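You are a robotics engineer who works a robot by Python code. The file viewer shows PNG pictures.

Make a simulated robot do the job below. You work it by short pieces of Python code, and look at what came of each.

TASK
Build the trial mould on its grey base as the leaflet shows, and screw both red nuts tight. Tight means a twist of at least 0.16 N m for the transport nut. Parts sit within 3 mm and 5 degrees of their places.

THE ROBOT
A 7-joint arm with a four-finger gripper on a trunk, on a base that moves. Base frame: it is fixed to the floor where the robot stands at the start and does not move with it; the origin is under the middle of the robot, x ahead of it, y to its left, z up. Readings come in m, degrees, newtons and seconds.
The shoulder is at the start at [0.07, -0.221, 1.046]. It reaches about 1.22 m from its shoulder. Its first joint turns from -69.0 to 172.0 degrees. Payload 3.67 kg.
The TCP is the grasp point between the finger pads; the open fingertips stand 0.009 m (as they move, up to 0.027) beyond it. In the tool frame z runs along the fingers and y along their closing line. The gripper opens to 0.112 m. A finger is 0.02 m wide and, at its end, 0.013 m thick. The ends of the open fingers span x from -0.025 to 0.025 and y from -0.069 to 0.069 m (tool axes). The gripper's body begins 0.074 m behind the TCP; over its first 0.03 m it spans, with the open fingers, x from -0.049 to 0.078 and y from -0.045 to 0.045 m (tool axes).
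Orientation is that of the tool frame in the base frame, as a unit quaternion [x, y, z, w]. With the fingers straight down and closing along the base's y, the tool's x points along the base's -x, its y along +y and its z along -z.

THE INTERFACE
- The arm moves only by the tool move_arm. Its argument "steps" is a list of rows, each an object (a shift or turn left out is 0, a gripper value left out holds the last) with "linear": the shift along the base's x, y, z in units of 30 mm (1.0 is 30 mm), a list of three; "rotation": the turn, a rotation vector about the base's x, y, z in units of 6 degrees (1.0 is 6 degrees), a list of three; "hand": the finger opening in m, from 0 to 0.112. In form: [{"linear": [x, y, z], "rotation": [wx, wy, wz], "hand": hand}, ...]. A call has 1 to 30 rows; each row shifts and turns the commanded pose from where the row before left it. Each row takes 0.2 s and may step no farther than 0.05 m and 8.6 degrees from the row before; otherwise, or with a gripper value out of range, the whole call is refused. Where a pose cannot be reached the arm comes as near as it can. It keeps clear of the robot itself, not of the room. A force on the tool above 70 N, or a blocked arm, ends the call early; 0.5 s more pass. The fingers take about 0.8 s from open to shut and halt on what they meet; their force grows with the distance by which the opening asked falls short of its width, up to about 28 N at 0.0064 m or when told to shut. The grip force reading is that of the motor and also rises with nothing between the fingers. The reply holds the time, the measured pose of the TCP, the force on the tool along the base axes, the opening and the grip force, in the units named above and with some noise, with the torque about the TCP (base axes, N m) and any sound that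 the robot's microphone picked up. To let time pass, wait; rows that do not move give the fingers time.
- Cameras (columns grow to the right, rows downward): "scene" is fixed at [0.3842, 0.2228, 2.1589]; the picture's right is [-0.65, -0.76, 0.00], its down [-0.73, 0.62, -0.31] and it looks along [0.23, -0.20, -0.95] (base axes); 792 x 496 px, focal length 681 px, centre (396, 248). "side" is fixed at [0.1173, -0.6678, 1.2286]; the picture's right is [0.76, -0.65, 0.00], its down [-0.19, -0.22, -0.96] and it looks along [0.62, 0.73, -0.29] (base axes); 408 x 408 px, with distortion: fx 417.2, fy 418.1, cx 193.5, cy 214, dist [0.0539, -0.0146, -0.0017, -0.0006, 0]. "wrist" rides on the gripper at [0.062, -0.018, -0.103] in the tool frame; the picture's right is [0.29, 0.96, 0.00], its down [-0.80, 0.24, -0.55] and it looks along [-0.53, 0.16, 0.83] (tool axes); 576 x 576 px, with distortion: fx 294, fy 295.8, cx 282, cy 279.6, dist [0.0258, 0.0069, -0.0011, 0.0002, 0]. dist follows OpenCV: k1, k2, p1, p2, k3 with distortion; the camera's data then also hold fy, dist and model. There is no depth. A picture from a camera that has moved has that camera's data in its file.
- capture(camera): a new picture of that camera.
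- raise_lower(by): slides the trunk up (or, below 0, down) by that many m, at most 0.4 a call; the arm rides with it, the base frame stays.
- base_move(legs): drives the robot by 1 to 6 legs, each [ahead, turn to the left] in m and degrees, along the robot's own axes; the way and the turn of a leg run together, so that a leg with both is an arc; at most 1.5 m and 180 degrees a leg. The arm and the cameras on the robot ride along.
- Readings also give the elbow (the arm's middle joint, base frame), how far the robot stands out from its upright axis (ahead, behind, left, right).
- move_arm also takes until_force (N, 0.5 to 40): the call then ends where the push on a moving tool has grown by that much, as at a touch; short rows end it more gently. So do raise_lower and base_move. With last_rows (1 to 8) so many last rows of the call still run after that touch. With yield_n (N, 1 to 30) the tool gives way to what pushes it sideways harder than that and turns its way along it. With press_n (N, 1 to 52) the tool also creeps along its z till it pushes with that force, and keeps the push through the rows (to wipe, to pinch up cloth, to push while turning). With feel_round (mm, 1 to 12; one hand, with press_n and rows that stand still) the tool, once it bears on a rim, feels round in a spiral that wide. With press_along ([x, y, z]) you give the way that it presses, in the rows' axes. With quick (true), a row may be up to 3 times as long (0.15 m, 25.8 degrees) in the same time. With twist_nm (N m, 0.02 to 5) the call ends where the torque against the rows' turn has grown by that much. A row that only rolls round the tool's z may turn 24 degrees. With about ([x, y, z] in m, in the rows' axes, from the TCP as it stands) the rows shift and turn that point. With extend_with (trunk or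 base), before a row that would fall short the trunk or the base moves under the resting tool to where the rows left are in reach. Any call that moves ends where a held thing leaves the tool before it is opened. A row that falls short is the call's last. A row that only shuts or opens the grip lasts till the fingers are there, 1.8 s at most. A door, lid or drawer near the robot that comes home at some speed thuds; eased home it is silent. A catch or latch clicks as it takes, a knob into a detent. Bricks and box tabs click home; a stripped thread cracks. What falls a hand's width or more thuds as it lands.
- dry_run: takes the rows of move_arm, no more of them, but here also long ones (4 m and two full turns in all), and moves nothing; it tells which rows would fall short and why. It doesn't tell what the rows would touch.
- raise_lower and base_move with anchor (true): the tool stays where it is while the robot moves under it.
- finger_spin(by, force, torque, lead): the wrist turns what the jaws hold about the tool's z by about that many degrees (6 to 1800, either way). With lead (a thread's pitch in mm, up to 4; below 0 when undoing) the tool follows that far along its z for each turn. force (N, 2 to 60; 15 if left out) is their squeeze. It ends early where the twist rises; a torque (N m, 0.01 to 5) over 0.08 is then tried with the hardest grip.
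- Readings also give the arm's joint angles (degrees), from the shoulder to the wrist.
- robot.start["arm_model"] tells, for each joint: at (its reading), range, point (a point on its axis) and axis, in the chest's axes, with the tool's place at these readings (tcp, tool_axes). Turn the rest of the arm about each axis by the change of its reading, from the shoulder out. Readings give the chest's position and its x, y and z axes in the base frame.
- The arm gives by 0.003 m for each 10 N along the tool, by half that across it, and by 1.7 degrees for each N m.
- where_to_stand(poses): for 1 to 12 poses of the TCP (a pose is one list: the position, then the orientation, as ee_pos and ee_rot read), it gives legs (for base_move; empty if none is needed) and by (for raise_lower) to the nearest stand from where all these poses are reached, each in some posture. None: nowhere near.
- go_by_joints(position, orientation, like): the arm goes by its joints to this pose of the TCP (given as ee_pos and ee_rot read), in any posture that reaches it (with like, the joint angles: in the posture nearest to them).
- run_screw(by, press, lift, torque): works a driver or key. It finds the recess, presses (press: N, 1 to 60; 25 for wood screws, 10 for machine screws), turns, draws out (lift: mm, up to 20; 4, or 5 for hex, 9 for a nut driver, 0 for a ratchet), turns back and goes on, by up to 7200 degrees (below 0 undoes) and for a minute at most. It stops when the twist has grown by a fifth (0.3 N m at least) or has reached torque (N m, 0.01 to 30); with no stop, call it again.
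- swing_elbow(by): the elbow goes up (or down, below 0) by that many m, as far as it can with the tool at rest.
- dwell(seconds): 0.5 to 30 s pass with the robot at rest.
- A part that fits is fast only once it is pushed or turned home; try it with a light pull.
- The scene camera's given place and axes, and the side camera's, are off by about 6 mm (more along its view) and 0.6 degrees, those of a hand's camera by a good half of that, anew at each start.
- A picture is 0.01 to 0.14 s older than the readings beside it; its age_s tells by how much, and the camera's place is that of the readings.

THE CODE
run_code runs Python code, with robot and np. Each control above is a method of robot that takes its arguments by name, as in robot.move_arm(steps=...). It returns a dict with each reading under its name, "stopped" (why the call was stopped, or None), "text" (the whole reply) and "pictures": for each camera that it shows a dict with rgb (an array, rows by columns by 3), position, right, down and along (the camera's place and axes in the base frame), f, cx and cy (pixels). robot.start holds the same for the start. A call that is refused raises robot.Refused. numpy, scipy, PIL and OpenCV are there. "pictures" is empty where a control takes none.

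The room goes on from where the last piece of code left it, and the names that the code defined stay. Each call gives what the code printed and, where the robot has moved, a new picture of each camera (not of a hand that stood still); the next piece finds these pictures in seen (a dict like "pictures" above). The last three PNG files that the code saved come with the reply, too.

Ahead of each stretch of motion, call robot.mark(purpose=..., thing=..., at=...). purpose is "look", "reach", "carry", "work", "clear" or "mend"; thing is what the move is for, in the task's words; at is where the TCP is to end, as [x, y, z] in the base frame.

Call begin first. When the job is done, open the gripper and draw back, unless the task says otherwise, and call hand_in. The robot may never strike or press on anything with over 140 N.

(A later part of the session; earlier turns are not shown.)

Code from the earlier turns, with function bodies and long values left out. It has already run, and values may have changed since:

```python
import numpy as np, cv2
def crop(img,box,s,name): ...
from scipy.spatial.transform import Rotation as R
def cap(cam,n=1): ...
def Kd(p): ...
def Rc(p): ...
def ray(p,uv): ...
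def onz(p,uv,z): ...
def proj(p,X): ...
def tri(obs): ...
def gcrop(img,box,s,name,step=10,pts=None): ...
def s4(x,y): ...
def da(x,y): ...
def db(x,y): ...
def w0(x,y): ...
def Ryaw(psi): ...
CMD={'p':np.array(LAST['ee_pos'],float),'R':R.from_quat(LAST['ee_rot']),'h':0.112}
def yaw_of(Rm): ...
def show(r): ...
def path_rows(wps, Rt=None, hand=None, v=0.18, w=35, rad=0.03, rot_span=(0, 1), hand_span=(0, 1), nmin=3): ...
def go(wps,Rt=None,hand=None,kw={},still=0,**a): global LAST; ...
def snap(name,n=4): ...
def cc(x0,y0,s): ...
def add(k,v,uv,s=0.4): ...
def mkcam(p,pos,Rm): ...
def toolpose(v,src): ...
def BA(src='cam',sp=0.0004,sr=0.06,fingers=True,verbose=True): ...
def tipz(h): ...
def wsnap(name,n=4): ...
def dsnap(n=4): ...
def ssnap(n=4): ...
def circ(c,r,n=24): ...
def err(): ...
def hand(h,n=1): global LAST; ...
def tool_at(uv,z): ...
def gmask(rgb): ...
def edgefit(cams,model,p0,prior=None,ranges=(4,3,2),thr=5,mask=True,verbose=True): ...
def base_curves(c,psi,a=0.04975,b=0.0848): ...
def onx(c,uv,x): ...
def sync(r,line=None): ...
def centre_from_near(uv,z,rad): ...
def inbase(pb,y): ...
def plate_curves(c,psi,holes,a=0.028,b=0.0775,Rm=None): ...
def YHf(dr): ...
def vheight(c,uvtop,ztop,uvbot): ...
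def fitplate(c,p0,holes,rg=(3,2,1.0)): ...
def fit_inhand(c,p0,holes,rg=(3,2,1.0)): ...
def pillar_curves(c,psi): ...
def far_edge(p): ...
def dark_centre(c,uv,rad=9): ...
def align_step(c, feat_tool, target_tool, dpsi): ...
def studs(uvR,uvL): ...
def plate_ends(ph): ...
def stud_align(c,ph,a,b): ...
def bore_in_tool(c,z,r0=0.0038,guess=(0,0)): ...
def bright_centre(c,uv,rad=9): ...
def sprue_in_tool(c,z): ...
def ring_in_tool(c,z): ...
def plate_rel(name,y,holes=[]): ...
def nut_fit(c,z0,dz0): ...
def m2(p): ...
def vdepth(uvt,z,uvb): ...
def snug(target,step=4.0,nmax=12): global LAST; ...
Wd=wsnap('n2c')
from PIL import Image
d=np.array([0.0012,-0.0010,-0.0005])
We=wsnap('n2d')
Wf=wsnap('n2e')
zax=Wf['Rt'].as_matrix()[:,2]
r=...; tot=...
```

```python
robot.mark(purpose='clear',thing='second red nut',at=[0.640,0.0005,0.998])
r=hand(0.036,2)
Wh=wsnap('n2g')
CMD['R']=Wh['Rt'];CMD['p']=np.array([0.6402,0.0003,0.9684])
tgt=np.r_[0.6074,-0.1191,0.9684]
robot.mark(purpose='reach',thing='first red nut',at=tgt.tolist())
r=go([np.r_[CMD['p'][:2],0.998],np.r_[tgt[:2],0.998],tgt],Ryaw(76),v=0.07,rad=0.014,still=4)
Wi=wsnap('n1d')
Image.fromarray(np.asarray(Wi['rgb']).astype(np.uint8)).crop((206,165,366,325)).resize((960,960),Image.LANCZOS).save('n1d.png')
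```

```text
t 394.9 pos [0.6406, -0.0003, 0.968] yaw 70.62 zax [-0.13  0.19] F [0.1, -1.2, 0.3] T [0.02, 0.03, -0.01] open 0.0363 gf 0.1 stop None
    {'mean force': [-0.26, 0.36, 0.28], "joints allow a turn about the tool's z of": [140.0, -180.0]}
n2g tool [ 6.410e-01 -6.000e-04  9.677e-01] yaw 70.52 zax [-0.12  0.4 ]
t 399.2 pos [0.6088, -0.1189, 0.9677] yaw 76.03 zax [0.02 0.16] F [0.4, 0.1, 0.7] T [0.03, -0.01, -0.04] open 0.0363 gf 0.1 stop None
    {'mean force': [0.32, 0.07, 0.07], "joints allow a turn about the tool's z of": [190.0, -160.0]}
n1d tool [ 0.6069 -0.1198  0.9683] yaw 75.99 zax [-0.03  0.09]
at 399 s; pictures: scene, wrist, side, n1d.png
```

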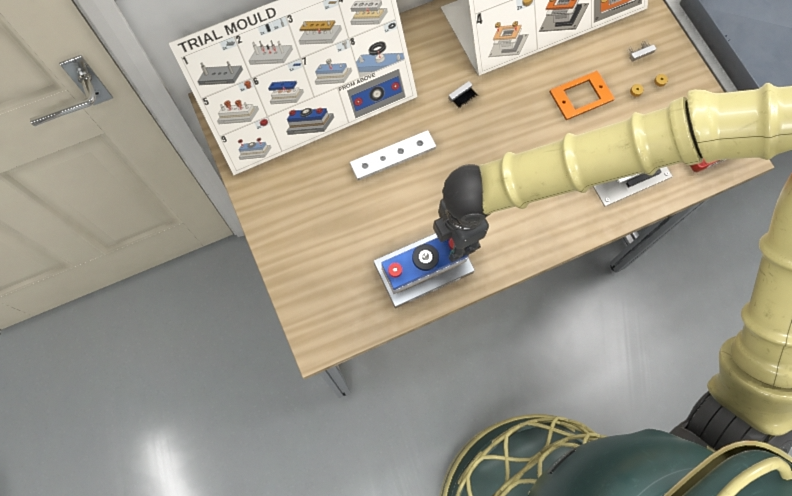

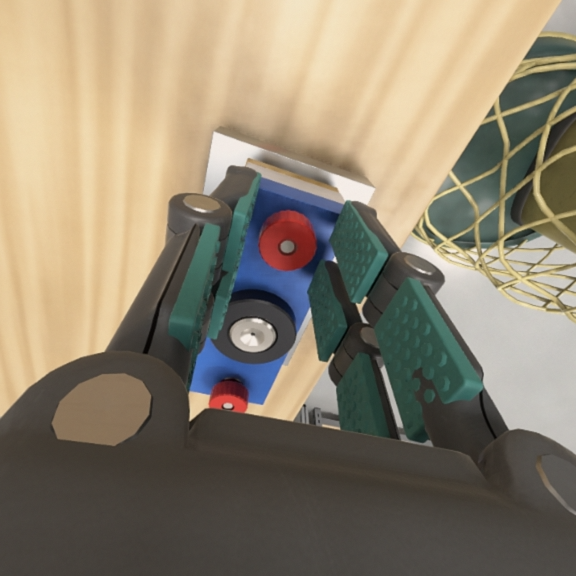

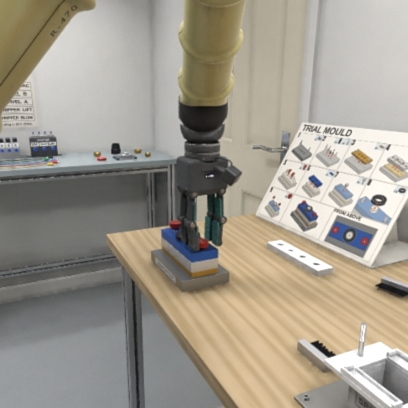

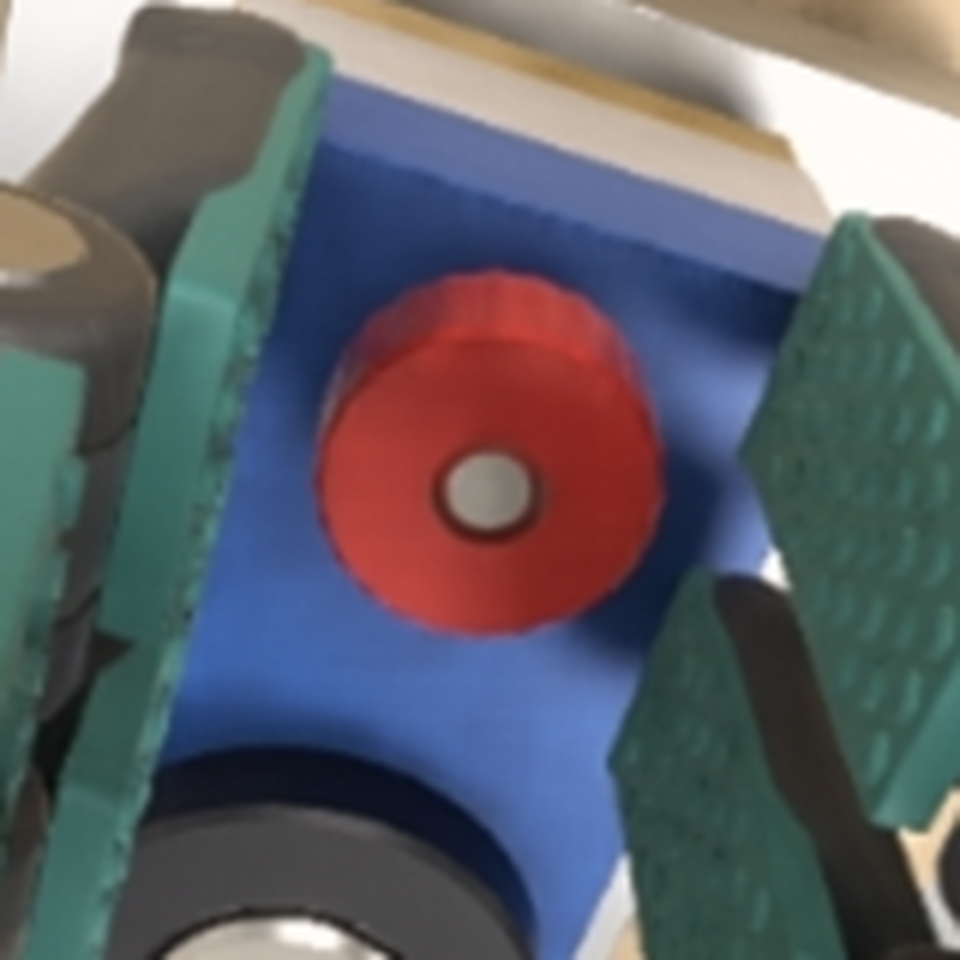

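```python
q=tool_at((286.8,246.8),0.0210);print(q)
d=Wi['Rt'].apply(q*[1,1,0]);d[2]=0
robot.mark(purpose='work',thing='first red nut',at=(Wi['t']+d).tolist())
r=robot.move_arm(steps=[{'linear':(d/0.03).tolist(),'hand':0.031},{'hand':0.0},{'linear':[0,0,0]},{'linear':[0,0,0]}]);LAST=r;show(r)
CMD['p']=CMD['p']+d;CMD['h']=0
Wj=wsnap('n1e');zax=Wj['Rt'].as_matrix()[:,2]
tot=0
for st in [0.4,0.3,0.3,0.4,0.5,0.6,0.7,0.8,1,1,1]:
    r=robot.move_arm(steps=[{'rotation':(zax*st/6).tolist()}]);LAST=r;tot+=st
    print(r['time_s'],round(tot,2),r['wrist_torque'],r['ft_force'],round(yaw_of(R.from_quat(r['ee_rot'])),2),r['opening'],r['stopped'],{k:v for k,v in r.items() if 'sound' in k})
    if r['wrist_torque'][2]>=0.21 or r['stopped']: break
Wk=wsnap('n1f')
```

```text
[-0.00060181  0.00024192  0.021     ]
t 400.6 pos [0.6073, -0.1196, 0.9686] yaw 76.03 zax [0.25 0.05] F [-0.2, 0.4, 1.2] T [0.0, -0.08, 0.04] open 0.0232 gf 27.8 stop None
    {'mean force': [-0.78, 1.17, 0.4], "joints allow a turn about the tool's z of": [190.0, -160.0]}
n1e tool [ 0.6067 -0.1196  0.9686] yaw 76.07 zax [ 0.16 -0.04]
400.9 0.4 [0.03, -0.04, 0.03] [0.0, 1.8, 0.0] 76.03 0.0232 None {}
401.2 0.7 [0.0, 0.02, 0.3] [-1.7, -1.5, 2.4] 75.94 0.0232 None {}
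n1f tool [ 0.6067 -0.1196  0.9686] yaw 75.98 zax [ 0.16 -0.04]
at 401 s; pictures: scene, wrist, side
```

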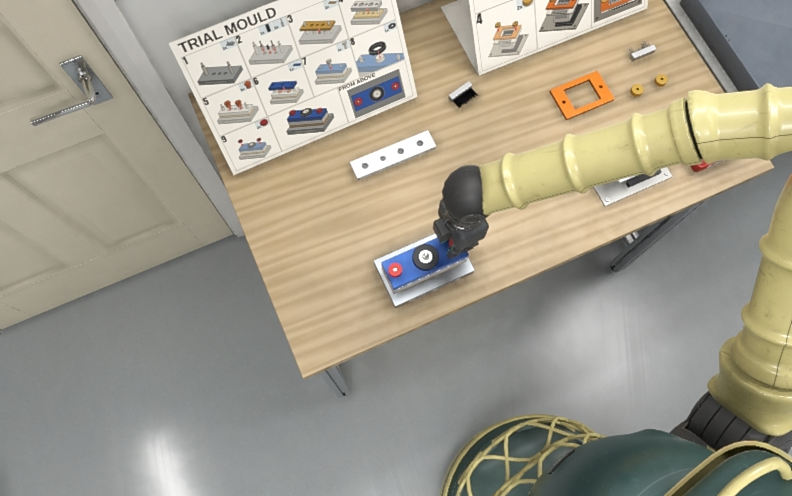

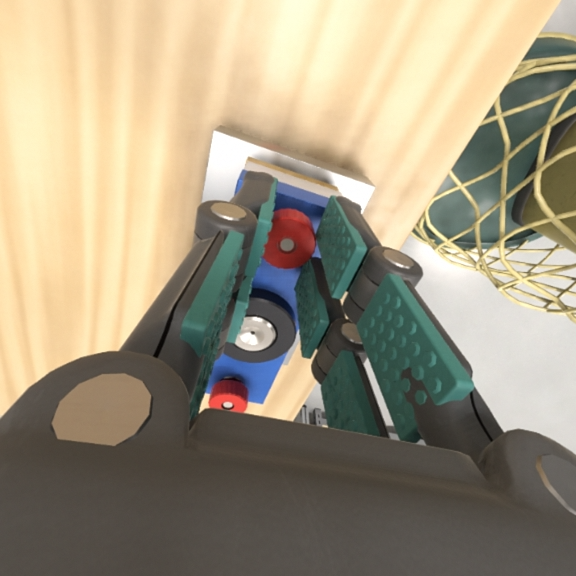

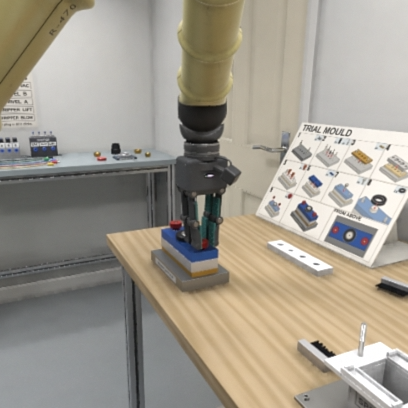

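```python
end=np.array([0.575,-0.20,1.10])
robot.mark(purpose='clear',thing='first red nut',at=end.tolist())
r=hand(0.04,1)
CMD['R']=Wk['Rt'];CMD['p']=Wk['t'].copy()
r=go([np.r_[CMD['p'][:2],1.04],end],hand=0.07,hand_span=(0.35,0.9),v=0.12,rad=0.03,still=2)
D=robot.capture(camera='scene')['pictures']['scene'];S=robot.capture(camera='side')['pictures']['side']
Image.fromarray(np.asarray(D['rgb']).astype(np.uint8)).crop((355,205,495,325)).resize((1120,960),Image.LANCZOS).save('fin_scene.png')
Image.fromarray(np.asarray(S['rgb']).astype(np.uint8)).crop((135,200,245,305)).resize((1100,1050),Image.LANCZOS).save('fin_side.png')
Image.fromarray(np.asarray(D['rgb']).astype(np.uint8)).crop((160,0,430,185)).resize((1350,925),Image.LANCZOS).save('fin_leaf.png')
```

```text
t 401.9 pos [0.608, -0.1198, 0.9682] yaw 75.46 zax [ 0.32 -0.04] F [-0.6, 0.6, 0.1] T [-0.02, 0.0, -0.03] open 0.0403 gf 0.1 stop None
    {'mean force': [-0.81, -0.46, 0.02], "joints allow a turn about the tool's z of": [190.0, -170.0]}
t 404.4 pos [0.5763, -0.1996, 1.099] yaw 75.46 zax [ 0.32 -0.04] F [-0.3, -0.8, 0.6] T [-0.03, 0.0, -0.02] open 0.0696 gf 0.0 stop None
    {'mean force': [-0.96, -0.29, 0.42], "joints allow a turn about the tool's z of": [210.0, -160.0]}
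at 404 s; pictures: scene, wrist, side, fin_scene.png, fin_side.png, fin_leaf.png
```

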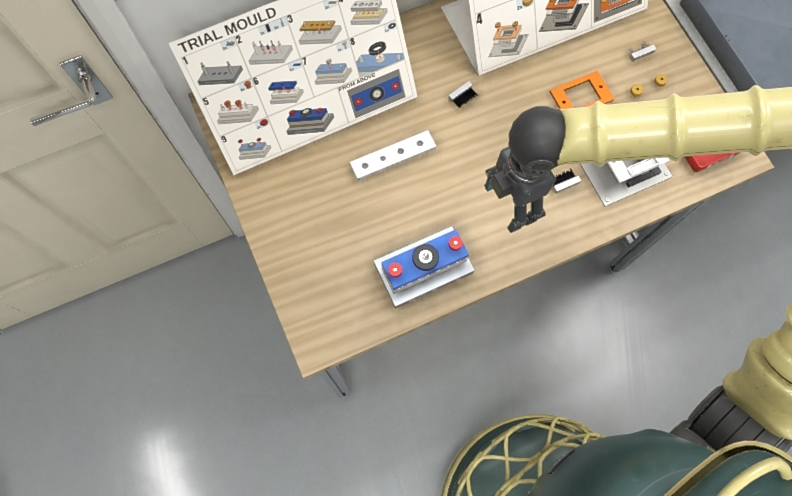

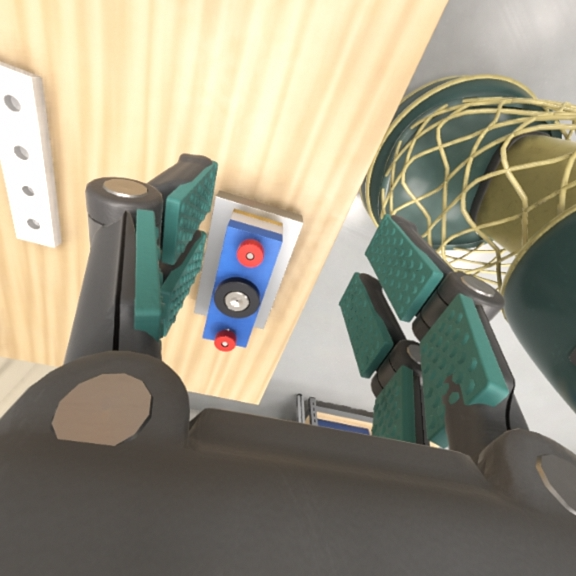

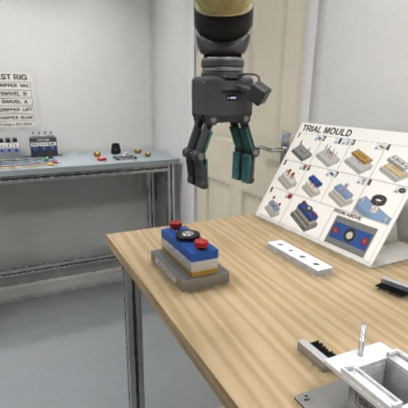

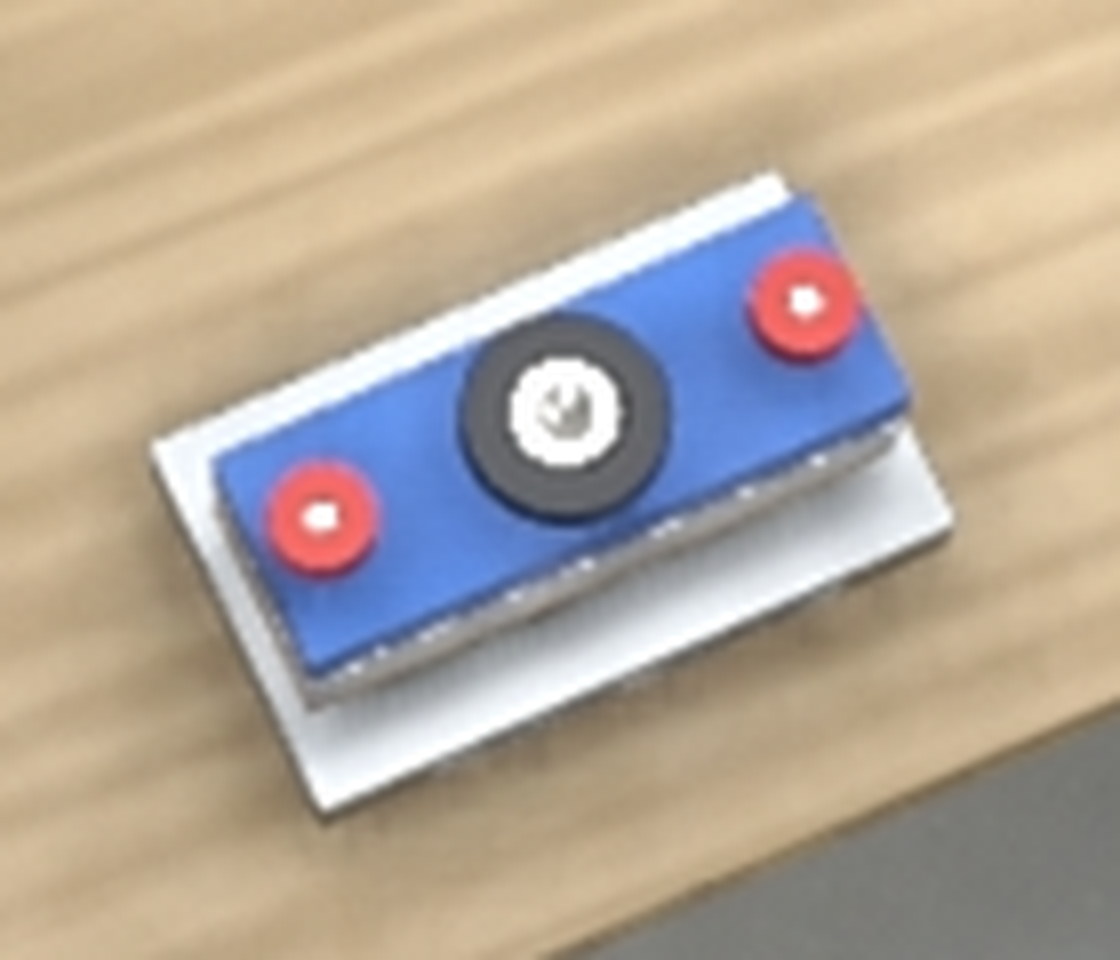

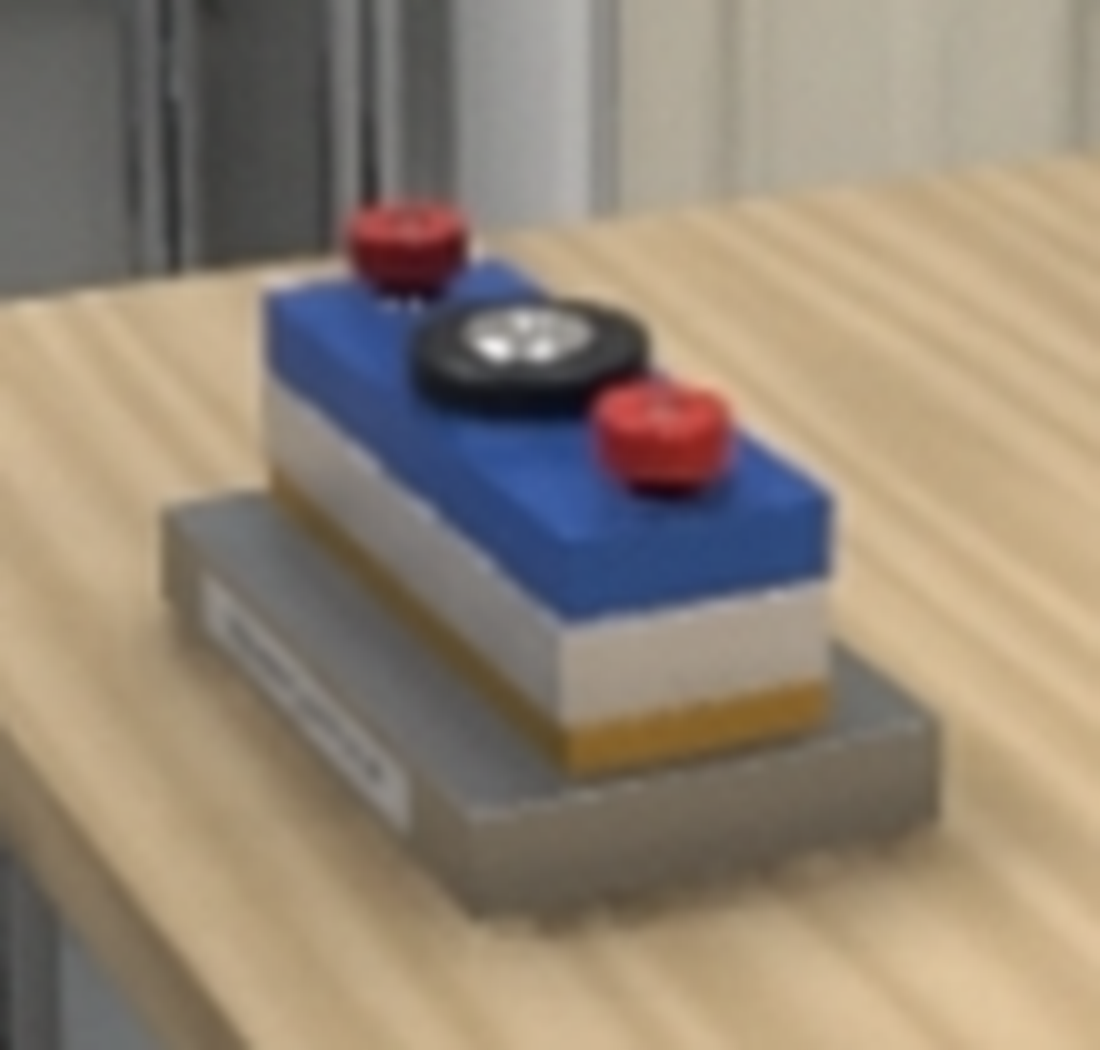

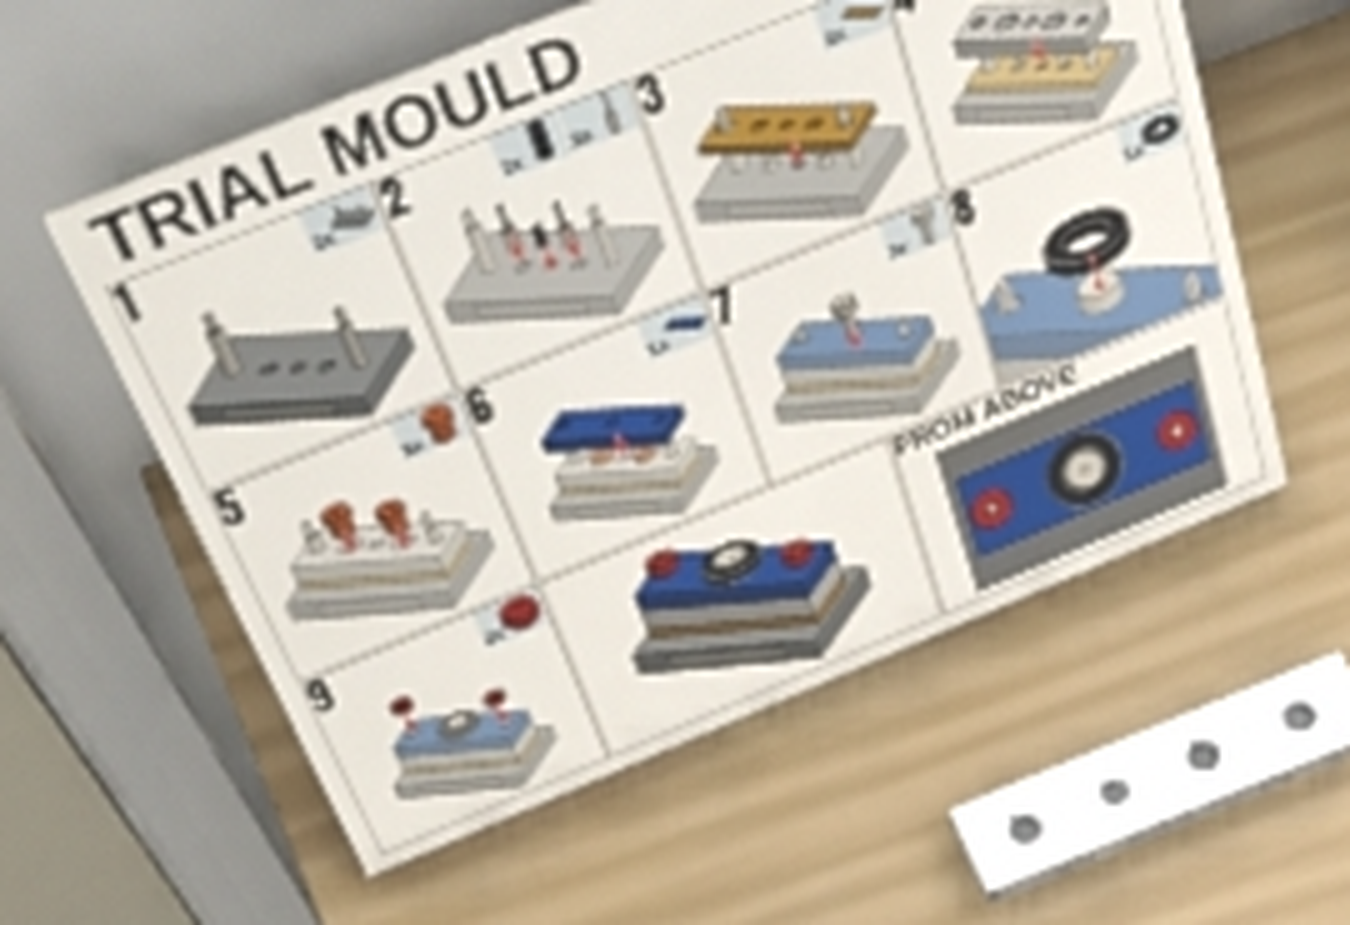

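```python
a=np.asarray(robot.start['pictures']['scene']['rgb']).astype(np.uint8);b=np.asarray(D['rgb']).astype(np.uint8)
im=np.vstack([a[:390,160:792],b[:390,160:792]])
Image.fromarray(im).resize((int(632*1.7),int(780*1.7)),Image.LANCZOS).save('cmp.png')
```

```text
at 404 s; pictures: cmp.png
```

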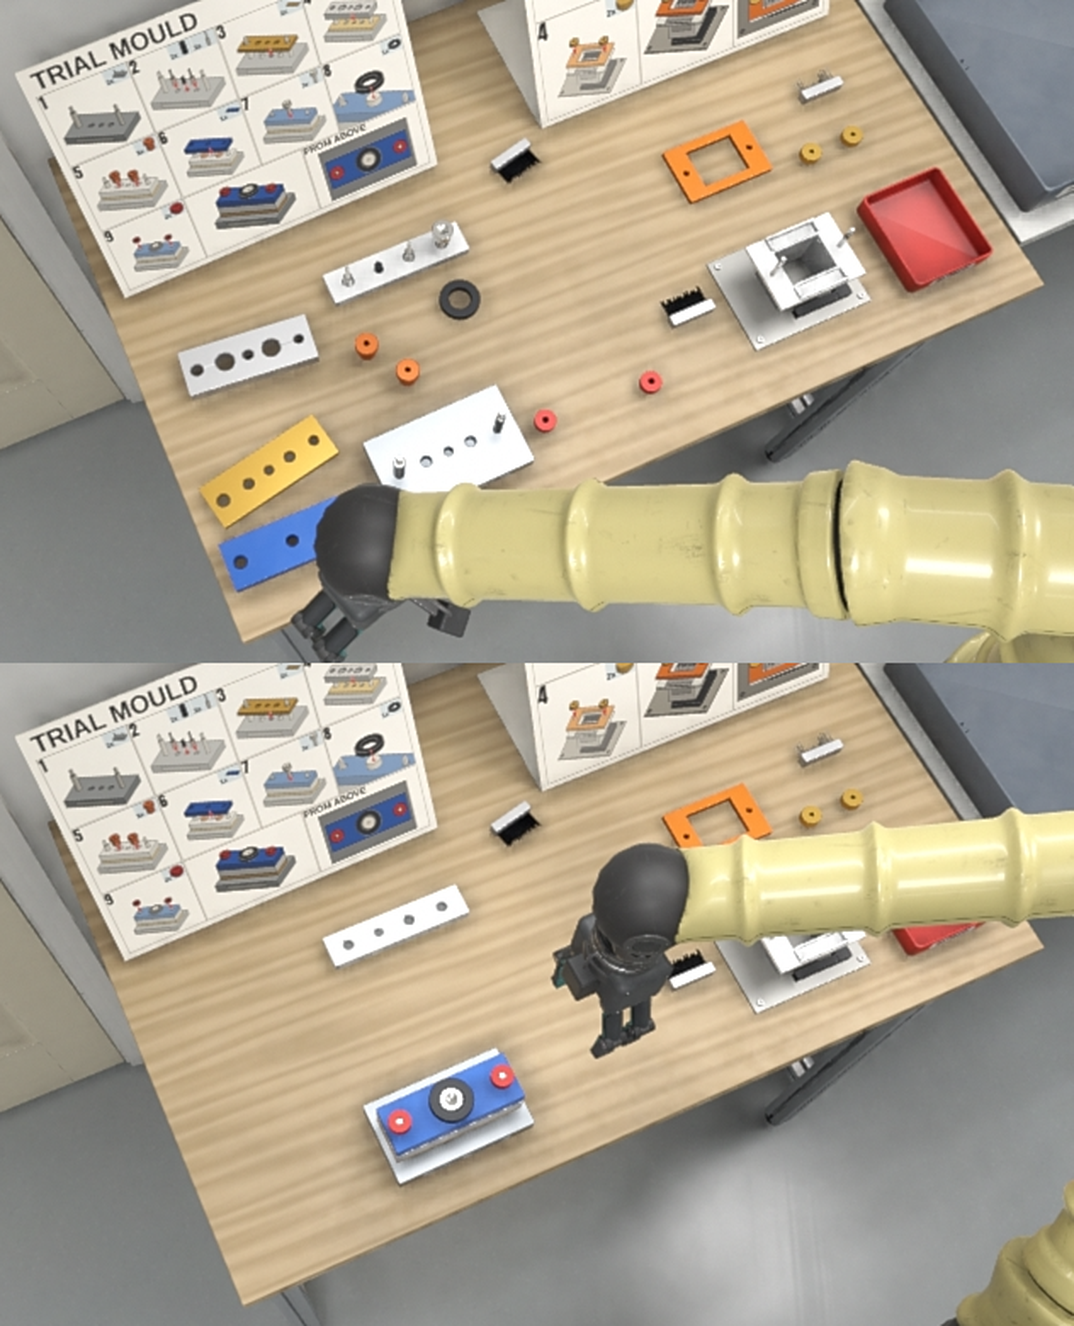

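Request:
hand_in()

```text
Handed in.
```

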